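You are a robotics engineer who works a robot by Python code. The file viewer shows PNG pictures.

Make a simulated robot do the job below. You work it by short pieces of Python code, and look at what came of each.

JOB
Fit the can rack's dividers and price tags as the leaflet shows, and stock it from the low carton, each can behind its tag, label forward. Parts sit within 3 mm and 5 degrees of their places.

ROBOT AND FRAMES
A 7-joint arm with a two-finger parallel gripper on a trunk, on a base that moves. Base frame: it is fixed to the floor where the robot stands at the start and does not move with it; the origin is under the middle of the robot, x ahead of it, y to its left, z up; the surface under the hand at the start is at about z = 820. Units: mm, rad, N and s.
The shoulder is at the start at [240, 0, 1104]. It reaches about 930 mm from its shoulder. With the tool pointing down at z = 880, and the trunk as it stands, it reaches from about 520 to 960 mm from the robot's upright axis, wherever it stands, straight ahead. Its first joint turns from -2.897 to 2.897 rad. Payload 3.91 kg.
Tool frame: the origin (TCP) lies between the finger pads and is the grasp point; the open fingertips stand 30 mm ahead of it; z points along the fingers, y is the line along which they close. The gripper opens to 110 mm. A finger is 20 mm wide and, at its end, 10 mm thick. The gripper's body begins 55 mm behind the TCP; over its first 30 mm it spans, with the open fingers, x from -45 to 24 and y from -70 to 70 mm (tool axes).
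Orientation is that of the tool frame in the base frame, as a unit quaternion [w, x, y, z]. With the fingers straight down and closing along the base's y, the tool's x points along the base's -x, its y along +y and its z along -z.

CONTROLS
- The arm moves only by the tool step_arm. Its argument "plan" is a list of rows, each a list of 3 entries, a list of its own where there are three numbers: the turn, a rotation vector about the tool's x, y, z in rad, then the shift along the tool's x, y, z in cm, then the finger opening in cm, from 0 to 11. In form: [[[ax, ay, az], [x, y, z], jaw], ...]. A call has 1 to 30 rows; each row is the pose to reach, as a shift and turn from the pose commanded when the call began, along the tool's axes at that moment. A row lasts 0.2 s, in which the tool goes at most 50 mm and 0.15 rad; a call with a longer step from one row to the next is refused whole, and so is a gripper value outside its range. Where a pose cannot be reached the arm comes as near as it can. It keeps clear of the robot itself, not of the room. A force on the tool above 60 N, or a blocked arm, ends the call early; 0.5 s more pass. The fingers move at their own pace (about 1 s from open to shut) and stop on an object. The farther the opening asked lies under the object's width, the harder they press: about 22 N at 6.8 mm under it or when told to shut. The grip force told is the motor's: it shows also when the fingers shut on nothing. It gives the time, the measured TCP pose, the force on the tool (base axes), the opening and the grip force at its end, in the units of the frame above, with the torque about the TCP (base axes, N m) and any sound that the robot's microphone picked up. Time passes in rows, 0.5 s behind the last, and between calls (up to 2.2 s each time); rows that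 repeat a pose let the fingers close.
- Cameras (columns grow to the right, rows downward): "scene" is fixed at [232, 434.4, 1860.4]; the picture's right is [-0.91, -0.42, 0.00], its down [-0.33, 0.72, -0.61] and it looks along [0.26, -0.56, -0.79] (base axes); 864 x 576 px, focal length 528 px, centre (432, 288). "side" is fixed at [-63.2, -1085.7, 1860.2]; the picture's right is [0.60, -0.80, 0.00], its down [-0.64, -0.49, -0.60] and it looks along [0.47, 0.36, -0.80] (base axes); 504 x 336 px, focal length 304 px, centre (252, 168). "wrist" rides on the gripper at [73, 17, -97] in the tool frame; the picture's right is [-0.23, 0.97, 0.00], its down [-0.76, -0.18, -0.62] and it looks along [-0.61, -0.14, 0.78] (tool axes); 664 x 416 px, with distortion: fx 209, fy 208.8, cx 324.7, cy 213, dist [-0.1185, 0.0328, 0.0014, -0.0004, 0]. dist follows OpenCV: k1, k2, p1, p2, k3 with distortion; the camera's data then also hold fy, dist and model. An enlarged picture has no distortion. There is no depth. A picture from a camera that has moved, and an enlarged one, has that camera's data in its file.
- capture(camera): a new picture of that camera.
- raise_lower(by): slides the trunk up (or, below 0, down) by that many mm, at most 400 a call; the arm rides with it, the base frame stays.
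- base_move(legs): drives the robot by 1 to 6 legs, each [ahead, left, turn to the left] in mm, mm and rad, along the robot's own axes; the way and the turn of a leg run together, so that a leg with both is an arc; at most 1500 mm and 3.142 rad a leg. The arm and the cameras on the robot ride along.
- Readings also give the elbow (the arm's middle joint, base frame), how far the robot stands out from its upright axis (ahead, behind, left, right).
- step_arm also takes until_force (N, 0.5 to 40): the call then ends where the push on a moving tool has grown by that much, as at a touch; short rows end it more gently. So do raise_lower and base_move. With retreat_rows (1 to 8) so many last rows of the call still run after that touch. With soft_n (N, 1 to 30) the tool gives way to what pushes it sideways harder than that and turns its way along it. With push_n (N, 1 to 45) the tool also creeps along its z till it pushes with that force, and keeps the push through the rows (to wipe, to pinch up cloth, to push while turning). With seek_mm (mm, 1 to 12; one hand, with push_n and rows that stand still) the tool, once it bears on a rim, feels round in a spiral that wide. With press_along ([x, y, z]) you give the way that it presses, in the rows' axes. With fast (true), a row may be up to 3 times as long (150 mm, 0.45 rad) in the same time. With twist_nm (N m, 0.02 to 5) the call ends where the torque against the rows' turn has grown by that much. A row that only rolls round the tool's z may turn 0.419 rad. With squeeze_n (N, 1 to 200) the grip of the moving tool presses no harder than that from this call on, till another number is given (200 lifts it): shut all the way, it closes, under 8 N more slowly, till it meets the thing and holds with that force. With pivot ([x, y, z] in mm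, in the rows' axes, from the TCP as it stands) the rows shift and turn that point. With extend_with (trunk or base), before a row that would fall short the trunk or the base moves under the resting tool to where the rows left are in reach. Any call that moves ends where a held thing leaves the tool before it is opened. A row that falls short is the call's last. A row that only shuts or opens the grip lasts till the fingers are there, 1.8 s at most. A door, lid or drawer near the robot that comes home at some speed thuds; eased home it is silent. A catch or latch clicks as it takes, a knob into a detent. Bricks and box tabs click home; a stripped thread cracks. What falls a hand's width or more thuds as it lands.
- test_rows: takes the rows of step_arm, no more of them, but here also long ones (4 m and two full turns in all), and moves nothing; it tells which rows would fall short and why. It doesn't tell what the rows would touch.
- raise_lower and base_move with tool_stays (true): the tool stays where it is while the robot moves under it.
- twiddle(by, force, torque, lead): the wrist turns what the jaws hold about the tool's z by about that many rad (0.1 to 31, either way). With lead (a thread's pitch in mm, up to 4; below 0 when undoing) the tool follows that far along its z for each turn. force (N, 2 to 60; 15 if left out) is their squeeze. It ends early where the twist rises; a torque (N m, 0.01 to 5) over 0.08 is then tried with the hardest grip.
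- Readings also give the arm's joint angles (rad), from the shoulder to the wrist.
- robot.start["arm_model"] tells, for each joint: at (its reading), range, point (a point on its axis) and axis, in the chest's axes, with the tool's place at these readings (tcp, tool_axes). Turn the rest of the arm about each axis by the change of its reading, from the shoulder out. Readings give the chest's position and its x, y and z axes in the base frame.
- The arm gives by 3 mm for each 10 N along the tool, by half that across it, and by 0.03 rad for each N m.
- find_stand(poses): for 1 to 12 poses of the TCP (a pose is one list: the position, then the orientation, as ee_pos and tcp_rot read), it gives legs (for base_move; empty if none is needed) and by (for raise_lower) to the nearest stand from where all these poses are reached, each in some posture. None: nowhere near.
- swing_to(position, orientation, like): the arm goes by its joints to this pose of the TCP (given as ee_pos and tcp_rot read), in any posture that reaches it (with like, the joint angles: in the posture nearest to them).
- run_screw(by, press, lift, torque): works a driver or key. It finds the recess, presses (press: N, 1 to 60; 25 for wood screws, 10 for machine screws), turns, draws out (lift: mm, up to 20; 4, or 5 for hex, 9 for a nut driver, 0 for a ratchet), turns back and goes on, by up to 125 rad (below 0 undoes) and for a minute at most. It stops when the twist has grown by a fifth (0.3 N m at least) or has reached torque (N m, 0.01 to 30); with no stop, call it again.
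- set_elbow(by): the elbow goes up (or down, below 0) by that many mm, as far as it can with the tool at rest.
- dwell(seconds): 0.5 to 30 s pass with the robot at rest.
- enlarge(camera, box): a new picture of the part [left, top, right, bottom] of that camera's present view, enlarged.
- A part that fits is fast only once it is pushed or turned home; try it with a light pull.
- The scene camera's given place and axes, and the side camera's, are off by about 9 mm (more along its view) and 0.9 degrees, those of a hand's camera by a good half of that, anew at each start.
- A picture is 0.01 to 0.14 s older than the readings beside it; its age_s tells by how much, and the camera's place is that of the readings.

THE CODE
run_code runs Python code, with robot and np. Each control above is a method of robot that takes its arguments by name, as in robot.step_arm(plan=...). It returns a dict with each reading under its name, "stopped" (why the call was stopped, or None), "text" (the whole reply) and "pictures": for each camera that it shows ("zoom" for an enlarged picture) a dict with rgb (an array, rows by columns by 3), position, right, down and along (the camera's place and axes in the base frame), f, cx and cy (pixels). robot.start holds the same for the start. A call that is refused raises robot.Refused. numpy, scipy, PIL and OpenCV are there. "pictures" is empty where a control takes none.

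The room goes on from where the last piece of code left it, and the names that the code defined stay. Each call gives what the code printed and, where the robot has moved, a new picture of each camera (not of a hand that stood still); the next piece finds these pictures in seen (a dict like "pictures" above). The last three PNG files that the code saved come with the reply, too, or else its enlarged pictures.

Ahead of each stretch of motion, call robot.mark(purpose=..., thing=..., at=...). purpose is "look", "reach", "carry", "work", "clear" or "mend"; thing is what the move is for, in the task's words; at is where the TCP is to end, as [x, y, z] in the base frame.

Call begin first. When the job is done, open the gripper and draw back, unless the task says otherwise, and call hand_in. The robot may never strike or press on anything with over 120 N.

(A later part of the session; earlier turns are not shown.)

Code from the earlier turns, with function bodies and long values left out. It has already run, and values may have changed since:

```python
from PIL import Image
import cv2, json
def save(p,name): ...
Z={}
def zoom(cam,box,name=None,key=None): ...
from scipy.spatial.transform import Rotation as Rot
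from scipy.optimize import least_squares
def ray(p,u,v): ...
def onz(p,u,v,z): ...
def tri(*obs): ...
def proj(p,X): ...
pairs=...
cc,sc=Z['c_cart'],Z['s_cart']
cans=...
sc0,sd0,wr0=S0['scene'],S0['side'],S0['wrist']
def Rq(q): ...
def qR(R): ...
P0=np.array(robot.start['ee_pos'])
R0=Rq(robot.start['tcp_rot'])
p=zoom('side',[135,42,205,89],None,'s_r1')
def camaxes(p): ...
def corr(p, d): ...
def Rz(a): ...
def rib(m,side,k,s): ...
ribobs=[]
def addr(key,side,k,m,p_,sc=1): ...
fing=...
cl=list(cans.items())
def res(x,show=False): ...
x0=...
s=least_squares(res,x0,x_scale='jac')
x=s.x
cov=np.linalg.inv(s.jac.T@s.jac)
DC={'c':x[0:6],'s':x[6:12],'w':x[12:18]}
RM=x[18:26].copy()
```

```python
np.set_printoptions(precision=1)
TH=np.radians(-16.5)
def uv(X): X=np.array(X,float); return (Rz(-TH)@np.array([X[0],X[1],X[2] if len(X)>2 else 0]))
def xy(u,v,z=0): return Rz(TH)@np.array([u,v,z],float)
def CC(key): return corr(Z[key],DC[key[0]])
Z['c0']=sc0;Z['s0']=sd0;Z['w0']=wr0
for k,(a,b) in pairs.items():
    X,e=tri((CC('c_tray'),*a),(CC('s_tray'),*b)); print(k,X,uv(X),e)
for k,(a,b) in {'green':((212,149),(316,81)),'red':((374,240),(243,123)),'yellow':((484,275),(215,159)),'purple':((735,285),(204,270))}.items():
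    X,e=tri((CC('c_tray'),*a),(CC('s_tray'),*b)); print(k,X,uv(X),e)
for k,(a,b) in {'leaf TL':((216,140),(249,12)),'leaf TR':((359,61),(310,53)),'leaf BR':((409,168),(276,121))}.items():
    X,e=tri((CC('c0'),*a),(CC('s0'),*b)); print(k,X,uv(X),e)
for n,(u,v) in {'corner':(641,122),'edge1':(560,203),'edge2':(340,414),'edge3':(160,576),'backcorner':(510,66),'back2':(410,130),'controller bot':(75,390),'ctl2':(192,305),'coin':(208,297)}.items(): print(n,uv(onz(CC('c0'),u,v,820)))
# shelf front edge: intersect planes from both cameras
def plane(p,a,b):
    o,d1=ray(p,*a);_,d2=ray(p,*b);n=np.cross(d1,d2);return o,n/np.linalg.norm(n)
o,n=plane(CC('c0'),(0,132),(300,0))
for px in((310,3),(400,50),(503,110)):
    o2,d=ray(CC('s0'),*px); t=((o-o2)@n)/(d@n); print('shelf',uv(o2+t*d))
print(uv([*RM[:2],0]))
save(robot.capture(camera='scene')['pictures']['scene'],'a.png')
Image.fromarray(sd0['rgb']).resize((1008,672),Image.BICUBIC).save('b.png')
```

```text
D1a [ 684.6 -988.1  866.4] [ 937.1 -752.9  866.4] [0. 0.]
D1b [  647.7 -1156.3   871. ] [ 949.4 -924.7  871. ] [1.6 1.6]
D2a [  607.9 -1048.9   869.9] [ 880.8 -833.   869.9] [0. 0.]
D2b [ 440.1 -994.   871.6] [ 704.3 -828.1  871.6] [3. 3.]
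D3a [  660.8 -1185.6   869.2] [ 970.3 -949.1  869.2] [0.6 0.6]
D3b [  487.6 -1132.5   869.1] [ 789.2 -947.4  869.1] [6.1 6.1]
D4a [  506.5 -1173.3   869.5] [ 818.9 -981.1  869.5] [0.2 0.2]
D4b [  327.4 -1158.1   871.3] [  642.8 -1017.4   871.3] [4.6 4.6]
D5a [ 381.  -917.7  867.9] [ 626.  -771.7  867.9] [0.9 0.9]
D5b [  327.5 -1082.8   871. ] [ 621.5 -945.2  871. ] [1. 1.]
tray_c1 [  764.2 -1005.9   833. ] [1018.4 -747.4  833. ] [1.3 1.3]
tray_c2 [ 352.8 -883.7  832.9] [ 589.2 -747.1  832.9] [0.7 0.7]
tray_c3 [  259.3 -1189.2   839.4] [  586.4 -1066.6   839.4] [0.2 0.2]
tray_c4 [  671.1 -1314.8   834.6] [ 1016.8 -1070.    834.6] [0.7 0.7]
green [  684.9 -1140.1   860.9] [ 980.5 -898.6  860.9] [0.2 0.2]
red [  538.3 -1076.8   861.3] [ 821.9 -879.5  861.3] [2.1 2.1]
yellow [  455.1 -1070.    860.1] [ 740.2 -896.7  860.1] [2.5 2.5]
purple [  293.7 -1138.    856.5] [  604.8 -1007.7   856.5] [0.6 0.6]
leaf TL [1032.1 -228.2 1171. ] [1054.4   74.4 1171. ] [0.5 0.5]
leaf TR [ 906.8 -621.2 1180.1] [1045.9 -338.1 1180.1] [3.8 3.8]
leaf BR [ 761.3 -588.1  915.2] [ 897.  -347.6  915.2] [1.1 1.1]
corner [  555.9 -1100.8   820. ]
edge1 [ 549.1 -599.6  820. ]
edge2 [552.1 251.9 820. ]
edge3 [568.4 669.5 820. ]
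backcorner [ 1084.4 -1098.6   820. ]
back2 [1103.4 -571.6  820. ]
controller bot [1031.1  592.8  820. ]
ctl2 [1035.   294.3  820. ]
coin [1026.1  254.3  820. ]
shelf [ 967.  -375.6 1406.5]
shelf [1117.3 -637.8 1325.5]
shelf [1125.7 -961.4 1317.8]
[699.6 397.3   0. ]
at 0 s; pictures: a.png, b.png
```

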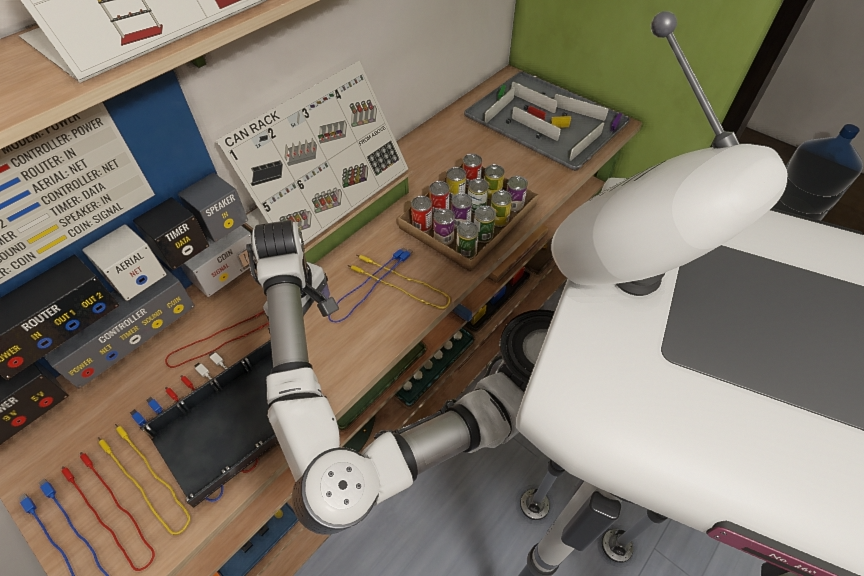

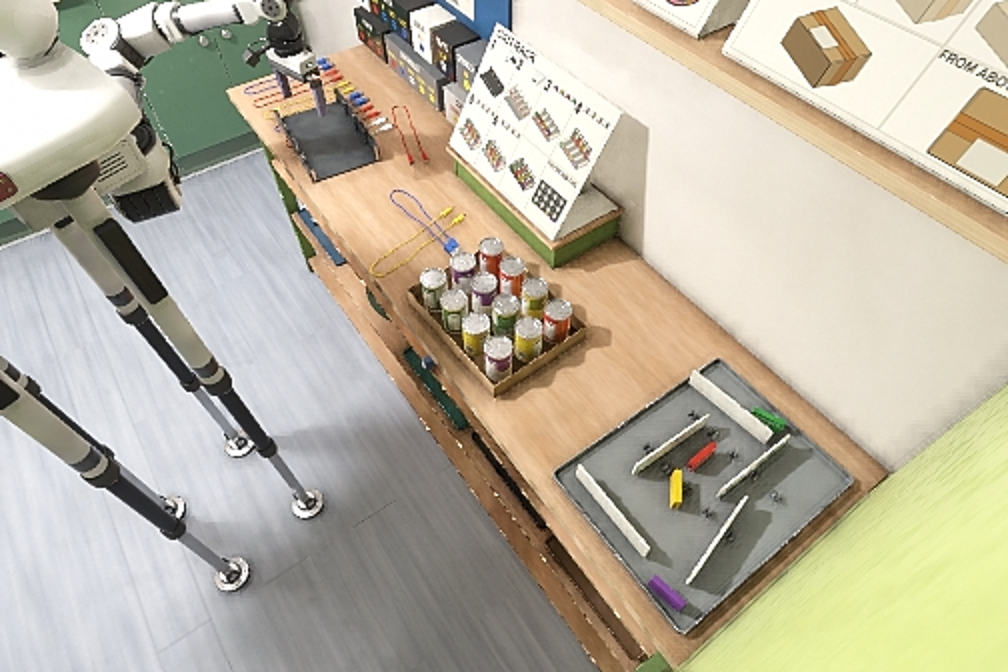

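```python
LOG=[]; ST={}
def note(r,show=True):
    ST['r']=r; ST['P']=np.array(r['ee_pos'],float); ST['R']=Rq(r['tcp_rot']); ST['open']=r['opening']; ST['base']=np.array(r['robot x, y, heading'])
    LOG.append({k:v for k,v in r.items() if k not in('pictures',)})
    if show: print('t',r['t'],'P',ST['P'],'uv',uv(ST['P']),'yaw %.2f'%np.degrees(yaw_of(ST['R'])),'tilt',np.round(np.degrees(ST['R'][:2,2]),2),'F',r['force'],'T',r['wrist_torque'],'open',r['opening'],'grip',r['gripper_force'],'stop',r['stopped'],'\n   q',r['joint angles'],'elbow',uv(r['elbow']),'base',r['robot x, y, heading'],'chest',r['chest position'],{k:v for k,v in r.items() if 'sound' in k or 'heard' in k})
    return r
RD=np.diag([-1.,1,-1])
def Rdown(yaw): return Rz(yaw)@RD
def yaw_of(R): return np.arctan2(-R[1,0],-R[0,0])
def wrap(a): return (a+np.pi)%(2*np.pi)-np.pi
note(robot.start)
def base_pose():
    r=ST['r']; ax=np.array(r['chest axes'])[0]; h=np.arctan2(ax[1],ax[0]); c=np.array(r['chest position'])
    return np.array([c[0]-140.3*np.cos(h),c[1]-140.3*np.sin(h),h])
def leg_to(u,v,h):
    b=base_pose(); T=xy(u,v)[:2]; d=Rz(-b[2])[:2,:2]@(T-b[:2]); a=wrap(h-b[2])
    if abs(a)<1e-6: V=np.eye(2)
    else: V=np.array([[np.sin(a),-(1-np.cos(a))],[1-np.cos(a),np.sin(a)]])/a
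    w=np.linalg.solve(V,d); return [float(w[0]),float(w[1]),float(a)]
leg=leg_to(110,-600,TH); print(leg)
robot.mark(purpose='reach',thing='divider',at=xy(764,-560,1080).tolist())
r=note(robot.base_move(legs=[leg])); print(r['text']); print(uv(base_pose()[:2]),np.degrees(base_pose()[2]))
```

```text
t 0.0 P [ 654.4   40.5 1080.4] uv [ 615.9  224.7 1080.4] yaw -0.00 tilt [0. 0.] F [0.6, -0.3, -0.1] T [-0.02, -0.03, -0.01] open 110.3 grip 0.0 stop None 
   q [-1.131, 1.805, 1.232, 1.979, 1.215, 1.777, 2.217] elbow [ 316.8  405.5 1200.6] base [-2.4, 0.8, -0.007] chest [140.3, -0.1, 1104.4] {}
[22.830539367966804, -611.5872076089232, -0.2879793265790642]
t 5.3 P [ 577.8 -750.6 1079.7] uv [ 767.2 -555.6 1079.7] yaw -16.33 tilt [0. 0.] F [-0.4, 1.0, -0.3] T [0.0, -0.04, -0.01] open 110.3 grip 0.1 stop None 
   q [-1.131, 1.805, 1.232, 1.979, 1.215, 1.777, 2.217] elbow [ 528.9 -296.6 1196.7] base [-60.8, -604.8, -0.279] chest [71.2, -645.7, 1102.9] {}
t: 5.3
ee_pos: [577.8, -750.6, 1079.7]
tcp_rot: [0.0, 0.142, 0.99, 0.0]
force: [-0.4, 1.0, -0.3]
wrist_torque: [0.0, -0.04, -0.01]
opening: 110.3
gripper_force: 0.1
joint angles: [-1.131, 1.805, 1.232, 1.979, 1.215, 1.777, 2.217]
elbow: [422.9, -434.6, 1196.7]
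trunk travel left (down, up): [-619.0, 63.0]
robot x, y, heading: [-60.8, -604.8, -0.279]
stands out: [705.0, 340.0, 369.0, 340.0]
chest position: [71.2, -645.7, 1102.9]
chest axes: [[0.9597, -0.281, 0.0001], [0.281, 0.9597, -0.0003], [0.0, 0.0003, 1.0]]
[ 111.4 -599.3    0. ] -16.32002195892913
at 5 s; pictures: scene, wrist, side
```

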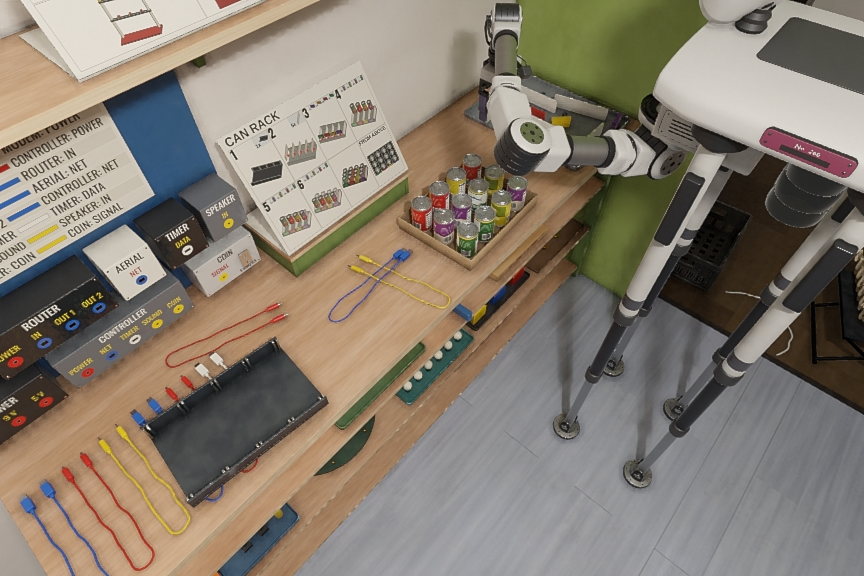

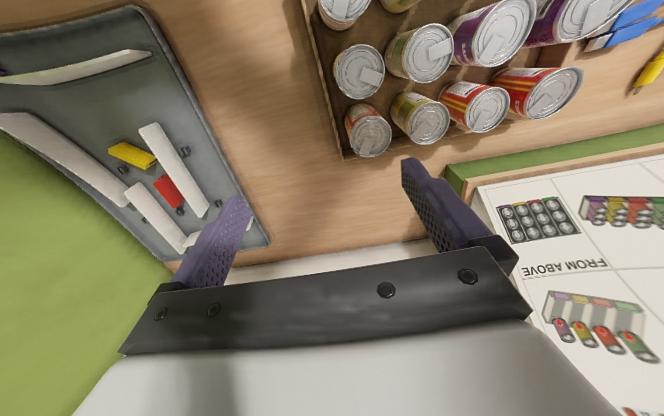

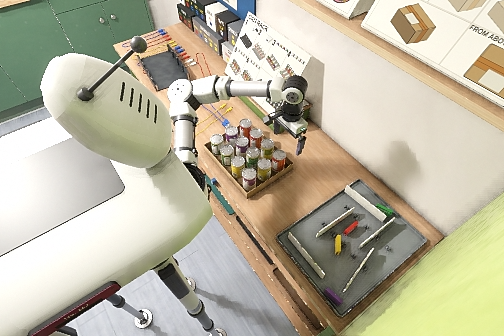

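```python
np.set_printoptions(precision=2)
w=seen['wrist']; Z['w1']=w; Z['c1']=seen['scene']; Z['s1']=seen['side']
print(w['position'],ST['R'].T@(w['position']-ST['P']),[np.round(ST['R'].T@w[k],4).tolist() for k in('right','down','along')])
POSE={'w0':(P0,R0),'w1':(ST['P'].copy(),ST['R'].copy())}
zoom('wrist',[480,170,610,280],'a.png','w1_leaf')
zoom('wrist',[310,0,600,170],'b.png','w1_cans')
zoom('wrist',[0,20,280,270],'c.png','w1_tray')
```

```text
[ 512.1 -713.9 1177.5] [ 73.37  16.75 -97.8 ] [[-0.2263, 0.9741, -0.0019], [-0.7618, -0.1782, -0.6229], [-0.6071, -0.1395, 0.7823]]
at 5 s; pictures: a.png, b.png, c.png
```

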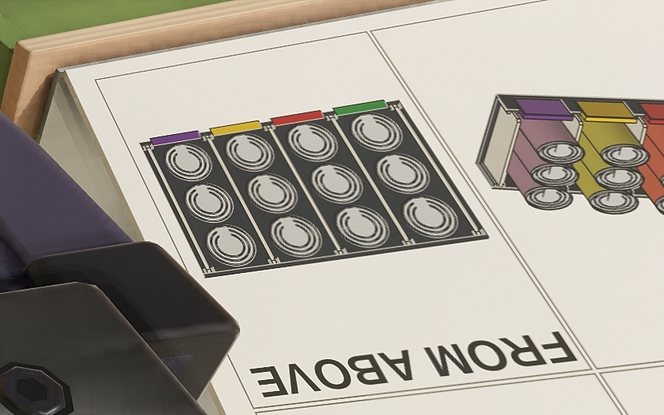

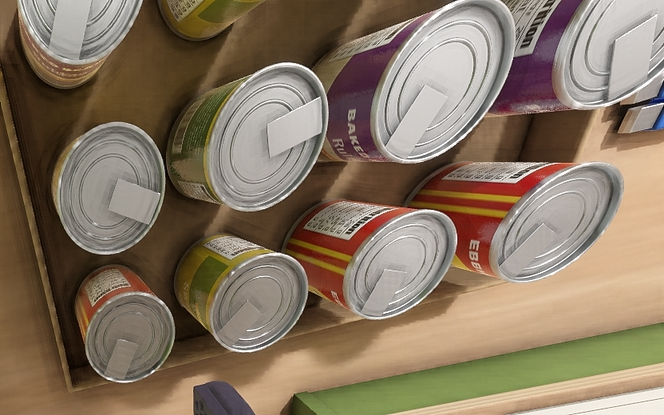

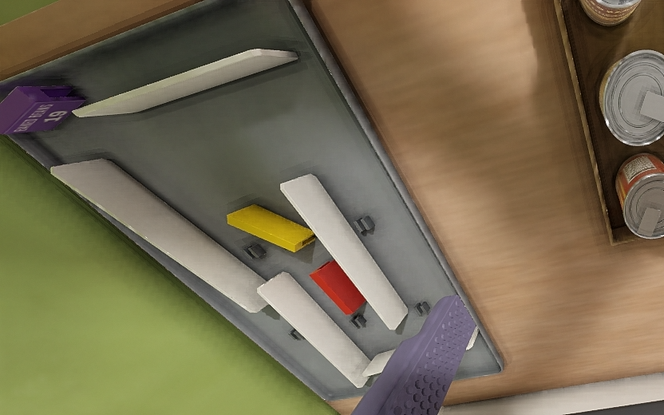

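```python
zoom('scene',[200,330,344,426],'a.png','c_r3')
zoom('scene',[350,120,410,185],'b.png')
zoom('scene',[255,180,355,250],'c.png')
```

```text
at 5 s; pictures: a.png, b.png, c.png
```

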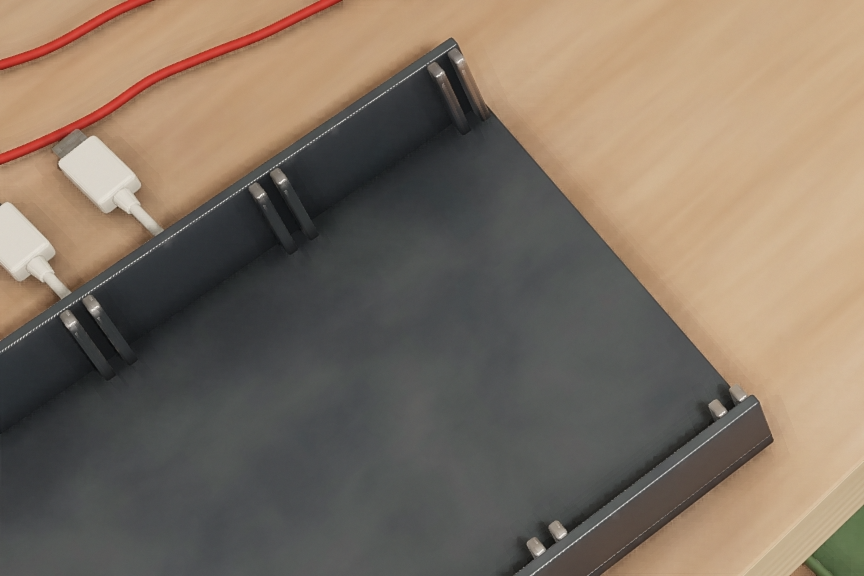

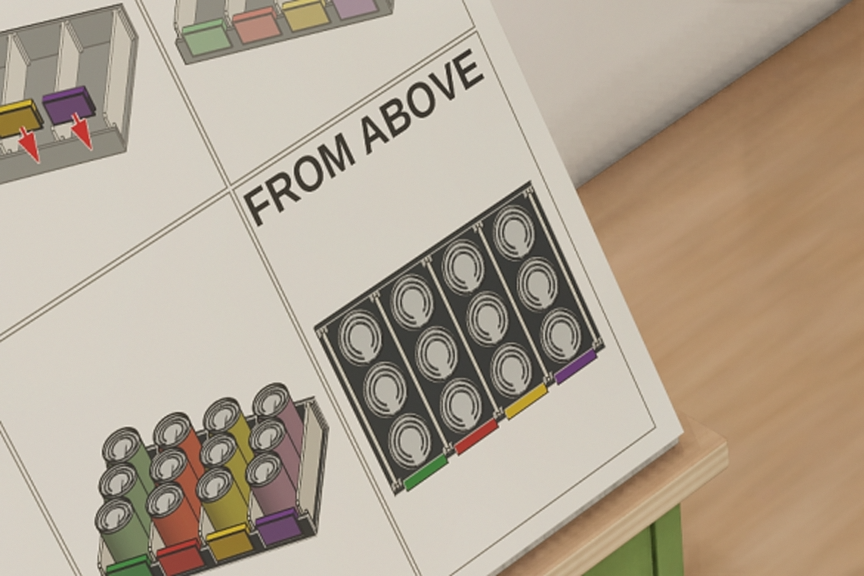

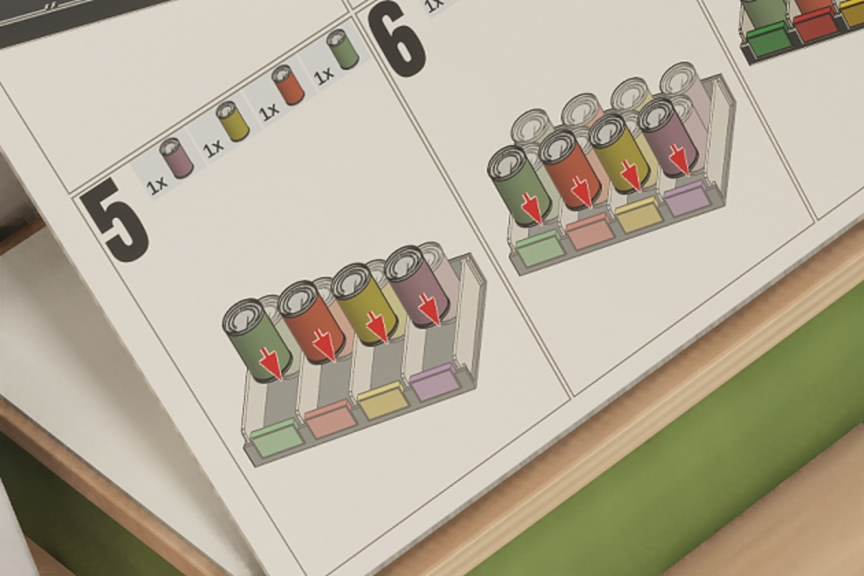

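```python
p=zoom('wrist',[490,190,590,252],'a.png','w1_leaf2')
im=p['rgb']
Image.fromarray(im).resize((1328,int(im.shape[0]*1328/im.shape[1])),Image.BICUBIC).save('a.png')
```

```text
at 5 s; pictures: a.png
```

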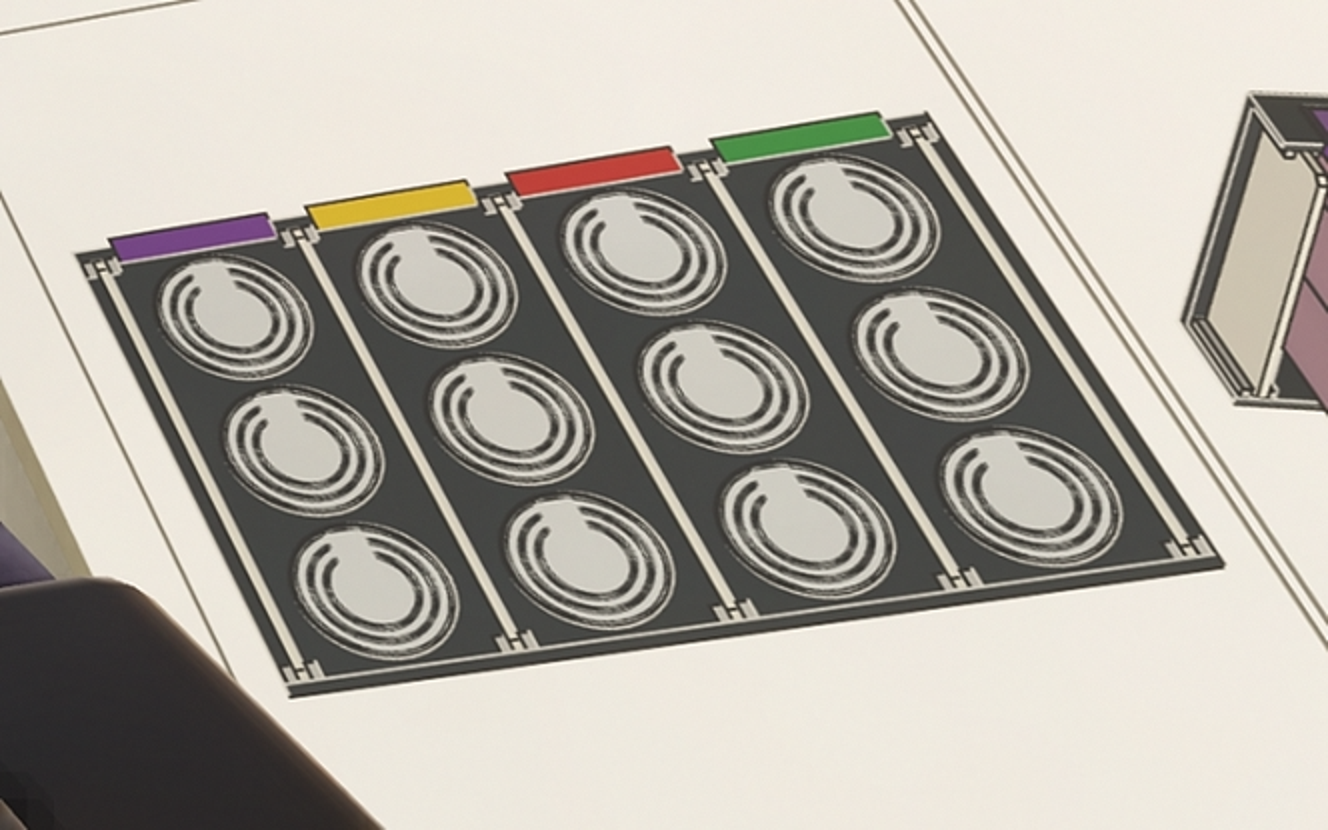

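```python
# slot centres in the 2x picture (front row: k=0..4; back row)
fr=[(102,268),(299,237),(502,204),(708,170),(918,134)]
bk=[(301,671),(516,641),(735,610),(958,579),(1187,547)]
src=np.array(fr+bk,float)/2
dst=np.array([(-87.5,(k-2)*75) for k in range(5)]+[(87.5,(k-2)*75) for k in range(5)],float)
sc=4
pix=np.stack([(170-dst[:,1])*sc,(110-dst[:,0])*sc],-1)
H,_=cv2.findHomography(src,pix)
print(cv2.perspectiveTransform(src[None],H)[0]-pix)
out=cv2.warpPerspective(Z['w1_leaf2']['rgb'],H,(340*sc,220*sc),flags=cv2.INTER_CUBIC)
out=np.ascontiguousarray(out)
for a in(-58,0,58):
    for b in(-112.5,-37.5,37.5,112.5):
        c=(int((170-b)*sc),int((110-a)*sc)); cv2.circle(out,c,int(26.5*sc),(255,0,0),1); cv2.drawMarker(out,c,(255,0,0),cv2.MARKER_CROSS,20,1)
Image.fromarray(out).save('a.png')
```

```text
[[-0.73  1.2 ]
 [ 1.15 -0.93]
 [-0.28 -1.31]
 [-0.01 -0.83]
 [-0.13  1.86]
 [ 0.96  0.27]
 [-0.61 -0.03]
 [-1.13  0.32]
 [ 0.24 -0.15]
 [ 0.53 -0.39]]
at 5 s; pictures: a.png
```

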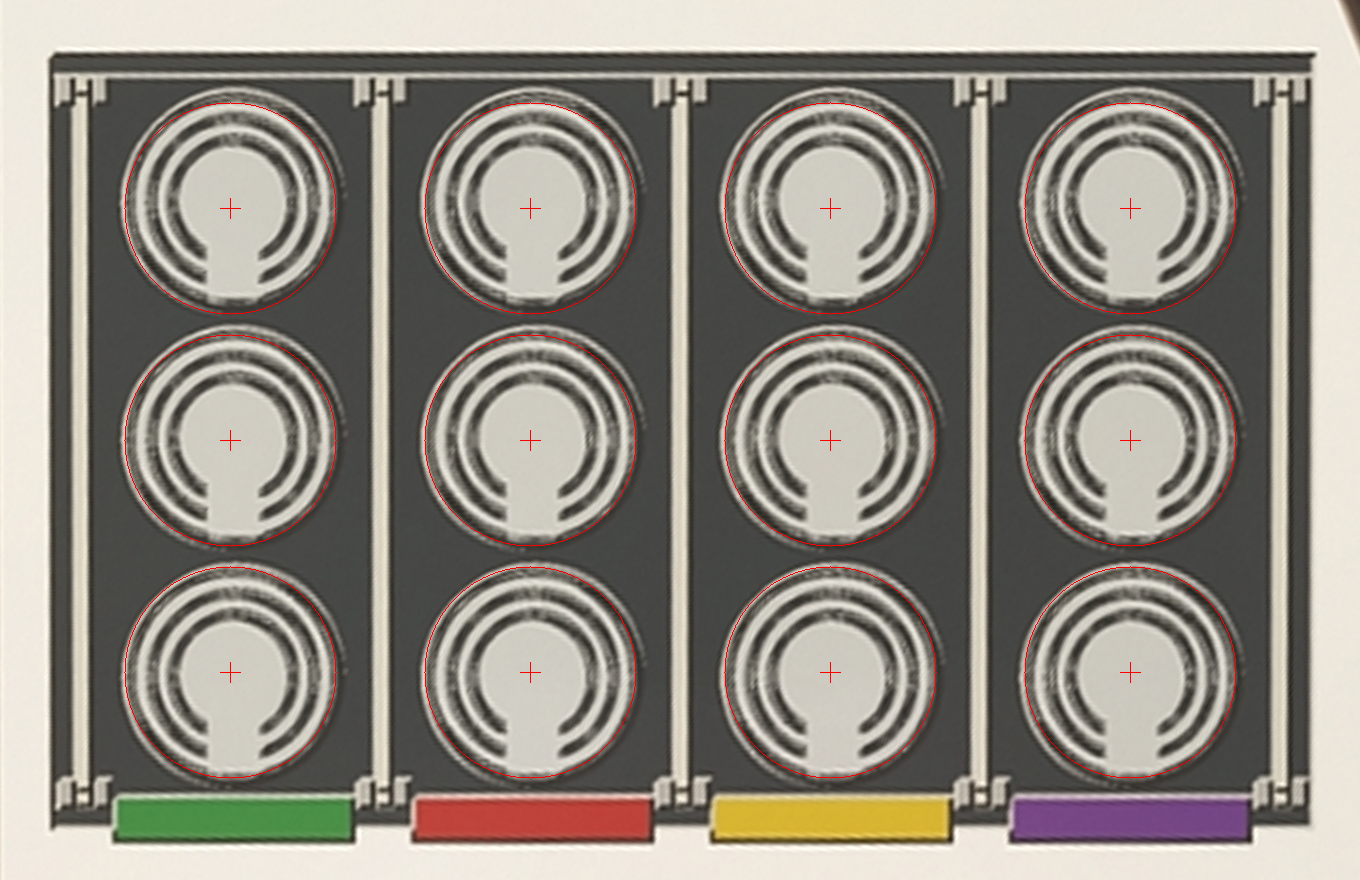

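```python
from scipy.spatial.transform import Slerp
CMD={'P':ST['P'].copy(),'R':Rdown(base_pose()[2]),'jaw':110.0}
CMD['P'][2]=1080.0
def smooth_path(pts,rad=40,n=400):
    pts=[np.array(p,float) for p in pts]; out=[pts[0]]
    for i in range(1,len(pts)-1):
        a,b,c=pts[i-1],pts[i],pts[i+1]; l1=np.linalg.norm(b-a); l2=np.linalg.norm(c-b)
        rr=rad[i-1] if isinstance(rad,(list,tuple)) else rad
        r1=min(rr,l1*(1.0 if i==1 else .5)); r2=min(rr,l2*(1.0 if i==len(pts)-2 else .5))
        if l1<1e-6 or l2<1e-6: continue
        s=b+(a-b)/l1*r1; e=b+(c-b)/l2*r2
        for t in np.linspace(0,1,25): out.append((1-t)**2*s+2*t*(1-t)*b+t*t*e)
    out.append(pts[-1]); out=np.array(out)
    d=np.concatenate([[0],np.cumsum(np.linalg.norm(np.diff(out,axis=0),axis=1))])
    if d[-1]<1e-9: return np.repeat(out[:1],n,0),0.
    s=np.linspace(0,d[-1],n); return np.stack([np.interp(s,d,out[:,i]) for i in range(3)],1),d[-1]
def sstep(t): t=np.clip(t,0,1); return t*t*(3-2*t)
def plan(pts,yaw=None,jaw=None,rad=40,turn=(0,1),jw=(0,1),vmax=44,wmax=0.135,dyaw=None,R1=None,nmin=2,acc=16):
    """poses (P,R,jaw) along a rounded path from the commanded pose"""
    P,L=smooth_path([CMD['P']]+list(pts),rad); n=len(P); s=np.linspace(0,1,n)
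    R0_=CMD['R']
    if R1 is not None: rv=Rot.from_matrix(R1@R0_.T).as_rotvec()
    else:
        if dyaw is None: dyaw=0 if yaw is None else wrap(yaw-yaw_of(R0_))
        rv=np.array([0,0,dyaw])
    k=np.clip((s-turn[0])/(turn[1]-turn[0]),0,1); k=0.5*k+0.5*sstep(k)
    j1=CMD['jaw'] if jaw is None else jaw
    J=CMD['jaw']+(j1-CMD['jaw'])*np.clip((s-jw[0])/(jw[1]-jw[0]),0,1)
    cost=np.maximum(np.full(n-1,L/(n-1))/vmax,np.diff(k)*np.linalg.norm(rv)/wmax)
    C=np.concatenate([[0],np.cumsum(cost)]); T=C[-1]
    # ramp up and down over about two rows
    N=max(nmin,int(np.ceil(T+min(2.0,2*np.sqrt(T)))))
    tt=np.linspace(0,N,2001); ramp=min(2.0,N/2); v=np.minimum(1,np.minimum(tt,N-tt)/ramp); c=np.concatenate([[0],np.cumsum((v[1:]+v[:-1])/2)]); c=c/c[-1]*T
    ss=np.interp(np.interp(np.arange(1,N+1),tt,c),C,s) if T>1e-9 else np.ones(N)
    ss[-1]=1
    return [(np.array([np.interp(x,s,P[:,i]) for i in range(3)]),Rot.from_rotvec(rv*np.interp(x,s,k)).as_matrix()@R0_,float(np.interp(x,s,J))) for x in ss]
def torows(poses):
    return [[Rot.from_matrix(CMD['R'].T@R).as_rotvec().tolist(),((CMD['R'].T@(P-CMD['P']))/10).tolist(),float(np.clip(j/10,0,11))] for P,R,j in poses]
def test(poses):
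    r=robot.test_rows(plan=torows(poses[:30])); print(r['text'])
def run(poses,show=True,**kw):
    while poses:
        part,poses=poses[:30],poses[30:]
        r=robot.step_arm(plan=torows(part),**kw); note(r,show and not poses)
        CMD['P'],CMD['R'],CMD['jaw']=part[-1][0].copy(),part[-1][1].copy(),part[-1][2]
        if r['stopped']:
            print('STOPPED',r['text']); CMD['P']=ST['P'].copy(); CMD['R']=ST['R'].copy(); return r
    if show: print('   meas-cmd',ST['P']-CMD['P'],np.degrees(Rot.from_matrix(ST['R']@CMD['R'].T).as_rotvec()))
    return r
VIEW={}
def view(name):
    p=robot.capture(camera='wrist')['pictures']['wrist']; Z[name]=p
    VIEW[name]={'P':ST['P'].copy(),'R':ST['R'].copy(),'cP':CMD['P'].copy(),'cR':CMD['R'].copy(),'open':ST['open'],'q':ST['r']['joint angles']}
    print(name,'cam in tool (meas)',ST['R'].T@(p['position']-ST['P']),'(cmd)',CMD['R'].T@(p['position']-CMD['P']))
    return p
view('w1')
tgt=xy(792.5,-830.5,965)
ps=plan([xy(792,-800,1040),tgt],yaw=TH+np.radians(-1.6),jaw=40,rad=120)
print(len(ps)); test(ps)
robot.mark(purpose='reach',thing='divider',at=tgt.tolist())
r=run(ps); print(r['text'],list(r['pictures'])); view('w2')
```

```text
w1 cam in tool (meas) [ 73.37  16.75 -97.8 ] (cmd) [ 73.37  16.76 -97.5 ]
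10
every row is in reach
t 8.1 P [  523.  -1020.9   965.5] uv [ 791.41 -830.32  965.5 ] yaw -17.95 tilt [ 0.11 -0.02] F [0.1, -0.4, 0.4] T [-0.03, 0.01, -0.04] open 44.9 grip 0.0 stop None 
   q [-0.422, 1.763, 1.555, 1.805, 1.382, 1.543, 1.791] elbow [ 688.81 -483.58 1175.  ] base [-60.8, -605.0, -0.279] chest [71.1, -646.2, 1102.9] {}
   meas-cmd [-0.99  0.48  0.5 ] [-0.02 -0.11  0.15]
t: 8.1
ee_pos: [523.0, -1020.9, 965.5]
tcp_rot: [0.001, 0.156, 0.988, 0.0]
force: [0.1, -0.4, 0.4]
wrist_torque: [-0.03, 0.01, -0.04]
opening: 44.9
gripper_force: 0.0
joint angles: [-0.422, 1.763, 1.555, 1.805, 1.382, 1.543, 1.791]
elbow: [523.1, -659.3, 1175.0]
joints allow a turn about the tool's z of: [1.222, -4.887]
trunk travel left (down, up): [-619.0, 63.0]
robot x, y, heading: [-60.8, -605.0, -0.279]
stands out: [724.0, 340.0, 340.0, 340.0]
chest position: [71.1, -646.2, 1102.9]
chest axes: [[0.9597, -0.2811, 0.0], [0.2811, 0.9597, 0.0], [0.0, 0.0, 1.0]] []
w2 cam in tool (meas) [ 71.86  16.43 -98.34] (cmd) [ 73.19  16.35 -98.7 ]
at 8 s; pictures: scene, wrist, side
```

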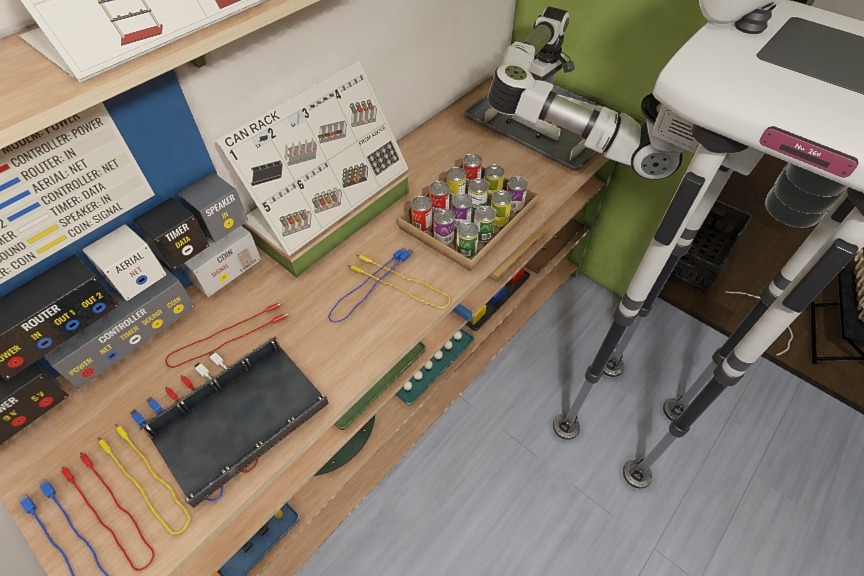

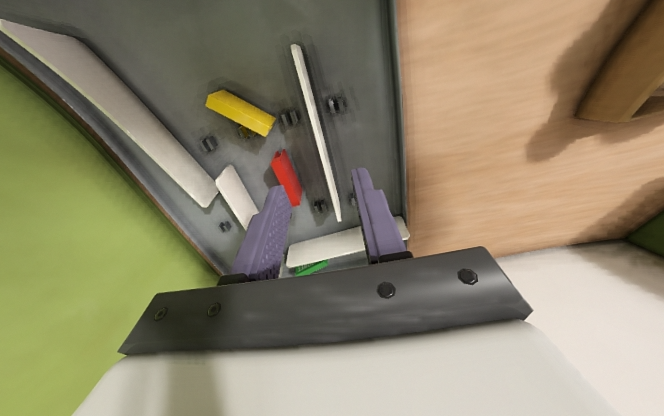

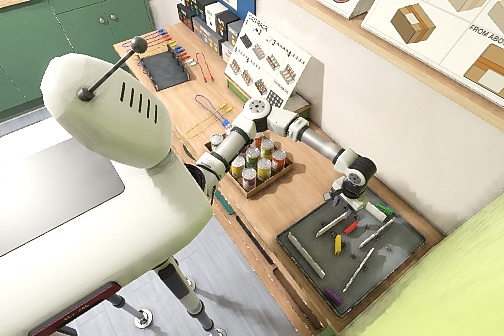

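```python
def W(key): return corr(Z[key],DC['w'])
def zoom_at(cam,X,half,key,name=None,base=None,d=None):
    p=base if base is not None else robot.capture(camera=cam)['pictures'][cam]
    c=proj(corr(p,DC['w' if cam=='wrist' else ('c' if cam=='scene' else 's')]),X)[0]
    h,w=p['rgb'].shape[:2]; hw=half; hh=half*h/w
    x0=np.clip(c[0]-hw,0,w-2*hw); y0=np.clip(c[1]-hh,0,h-2*hh)
    return zoom(cam,[x0,y0,x0+2*hw,y0+2*hh],name,key)
print(robot.capture(camera='wrist').keys())
zoom('wrist',[245,25,355,94],'a.png','w2_a')
zoom('wrist',[265,160,385,235],'b.png','w2_b')
zoom('side',[300,185,380,245],'c.png','s2_a')
```

```text
dict_keys(['stopped', 'text', 'taken', 'pictures'])
at 8 s; pictures: a.png, b.png, c.png
```

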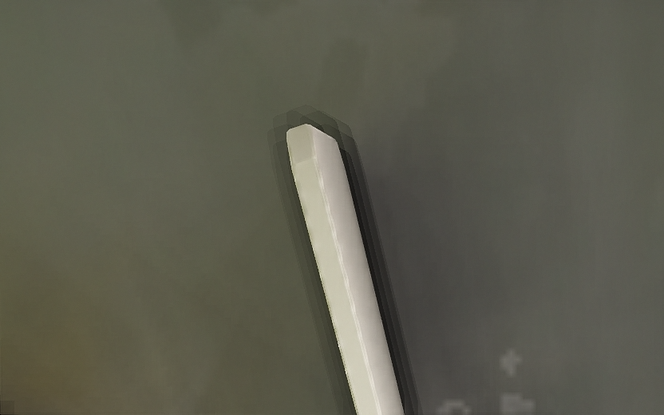

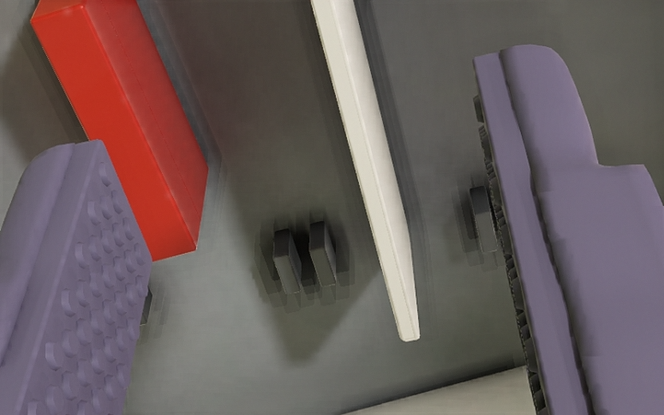

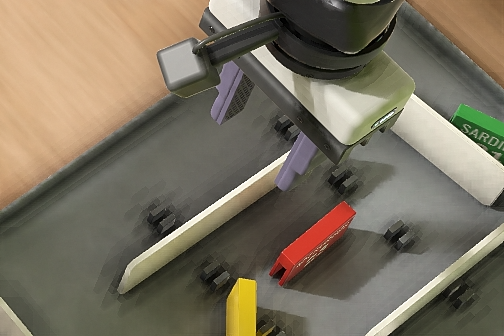

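```python
from scipy.spatial import ConvexHull
from scipy.ndimage import map_coordinates, gaussian_filter
zoom('wrist',[250,85,370,160],None,'w2_c')
zoom('wrist',[190,70,310,145],'b.png','w2_y')
zoom('wrist',[0,0,260,230],None,'w2_d4')
def orth(A): U,_,Vt=np.linalg.svd(A); return U@Vt
MN=orth(R0.T@camaxes(wr0)); TN=np.array([73,17,-98.])
def toolof(p):
    R=orth(camaxes(p))@MN.T; return np.array(p['position'],float)-R@TN,R
def div_verts(L,H,T,c):
    o=[(-L/2,c),(-L/2+c,0),(L/2-c,0),(L/2,c),(L/2,H-c),(L/2-c,H),(-L/2+c,H),(-L/2,H-c)]
    return np.array([(x,s*T/2,z) for s in(-1,1) for x,z in o])
def box_verts(L,T,H): return np.array([(x*L/2,y*T/2,z*H) for x in(-1,1) for y in(-1,1) for z in(0,1)],float)
def place(V,x,y,z,yaw): return V@Rz(yaw).T+np.array([x,y,z])
def feat(key,kind):
    k=(key,kind)
    if k not in FE:
        im=Z[key]['rgb'].astype(float); R_,G,B=im[...,0],im[...,1],im[...,2]
        f={'white':im.min(2),'gray':im.mean(2),'red':R_-(G+B)/2,'yellow':(R_+G)/2-B,'green':G-(R_+B)/2,'purple':(R_+B)/2-G}[kind]
        FE[k]=gaussian_filter(f,0.7)
    return FE[k]
FE={}
def search(F,pt,nr,rng,pol,thr):
    t=np.arange(-rng,rng+.01,.25); xs=pt[0]+t*nr[0]; ys=pt[1]+t*nr[1]; h,w=F.shape
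    if xs.min()<1 or ys.min()<1 or xs.max()>w-2 or ys.max()>h-2: return None
    tg=np.array([-nr[1],nr[0]])
    v=np.mean([map_coordinates(F,[ys+o*tg[1]-.5+PX,xs+o*tg[0]-.5+PX],order=1) for o in(-1,0,1)],0)
    g=np.gradient(v,.25); g=np.abs(g) if pol==0 else pol*g
    g=gaussian_filter(g,1.5); i=np.argmax(g*(1-0.25*np.abs(t)/rng))
    if g[i]<thr or i in(0,len(t)-1): return None
    return pt+t[i]*nr
PX=0.0  # pixel i covers [i,i+1)
def sil_match(key,cam,V,kind,rng,thr=6,step=6,skip=None):
    uvp=proj(cam,V); hull=ConvexHull(uvp).vertices; c=uvp[hull].mean(0); F=feat(key,kind); out=[]
    for i,j in zip(hull,np.roll(hull,-1)):
        a,b=uvp[i],uvp[j]; l=np.linalg.norm(b-a)
        if l<3: continue
        t=(b-a)/l; nr=np.array([-t[1],t[0]]); nr=nr if nr@(a-c)>0 else -nr
        st=step if l<60 else step*2.5
        n=max(2,int(l/st))
        for s in (np.arange(n)+.5)/n*0.8+0.1:
            pt=a+s*(b-a)
            if skip is not None and skip(key,pt,nr): continue
            m=search(F,pt,nr,rng,-1,thr)
            if m is not None: out.append((i,j,m[0],m[1],nr[0],nr[1]))
    return np.array(out).reshape(-1,6)
def sil_res(cam,V,M):
    if len(M)==0: return np.zeros(0)
    uvp=proj(cam,V); a=uvp[M[:,0].astype(int)]; b=uvp[M[:,1].astype(int)]; t=b-a; t/=np.linalg.norm(t,axis=1)[:,None]
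    nr=np.stack([-t[:,1],t[:,0]],1); nr*=np.sign((nr*M[:,4:6]).sum(1))[:,None]
    return ((M[:,2:4]-a)*nr).sum(1)
def overlay(key,cam,Vs,name=None,pts=None,sc=1,crop=None):
    im=np.ascontiguousarray(np.array(Image.fromarray(Z[key]['rgb']).resize((Z[key]['rgb'].shape[1]*sc,Z[key]['rgb'].shape[0]*sc),Image.BICUBIC)))
    for V in Vs:
        u=proj(cam,V); h=ConvexHull(u).vertices
        cv2.polylines(im,[((u[h]*sc-.5)*16).astype(np.int32)],True,(0,120,255),1,cv2.LINE_AA,4)
    if pts is not None:
        for q in pts: cv2.circle(im,(int((q[0]*sc-.5)*16),int((q[1]*sc-.5)*16)),24,(255,0,0),-1,cv2.LINE_AA,4)
    if name: Image.fromarray(im).save(name)
    return im
def sheet(ims,name,cols=2):
    h=max(i.shape[0] for i in ims); w=max(i.shape[1] for i in ims); rows=(len(ims)+cols-1)//cols
    S=np.zeros((rows*h,cols*w,3),np.uint8)
    for n,i in enumerate(ims): S[n//cols*h:n//cols*h+i.shape[0],n%cols*w:n%cols*w+i.shape[1]]=i
    Image.fromarray(S).save(name)
X=xy(792.5,-830.5); V=place(div_verts(180,45,4,4),X[0],X[1],826,TH+np.radians(-1.6))
sheet([overlay(k,CC(k),[V]) for k in('w2_a','w2_b','w1_tray','c_tray1','s_tray1','s2_a')],'a.png')
for k in('w2_b',):
    P,R=toolof(Z[k]); print(P,np.degrees(yaw_of(R)),R[:,2])
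    for sy in(-1,1):
        for sx in(1,-1): print(sy,sx,proj(CC(k),P+R@np.array([10*sx,20.15*sy,30])))
```

```text
[  523.49 -1021.99   965.64] -18.185821899506543 [-0.  0. -1.]
-1 1 [[136.96 138.47]]
-1 -1 [[187.51 264.83]]
1 1 [[462.08  68.32]]
1 -1 [[487.47 205.51]]
at 8 s; pictures: b.png, a.png
```

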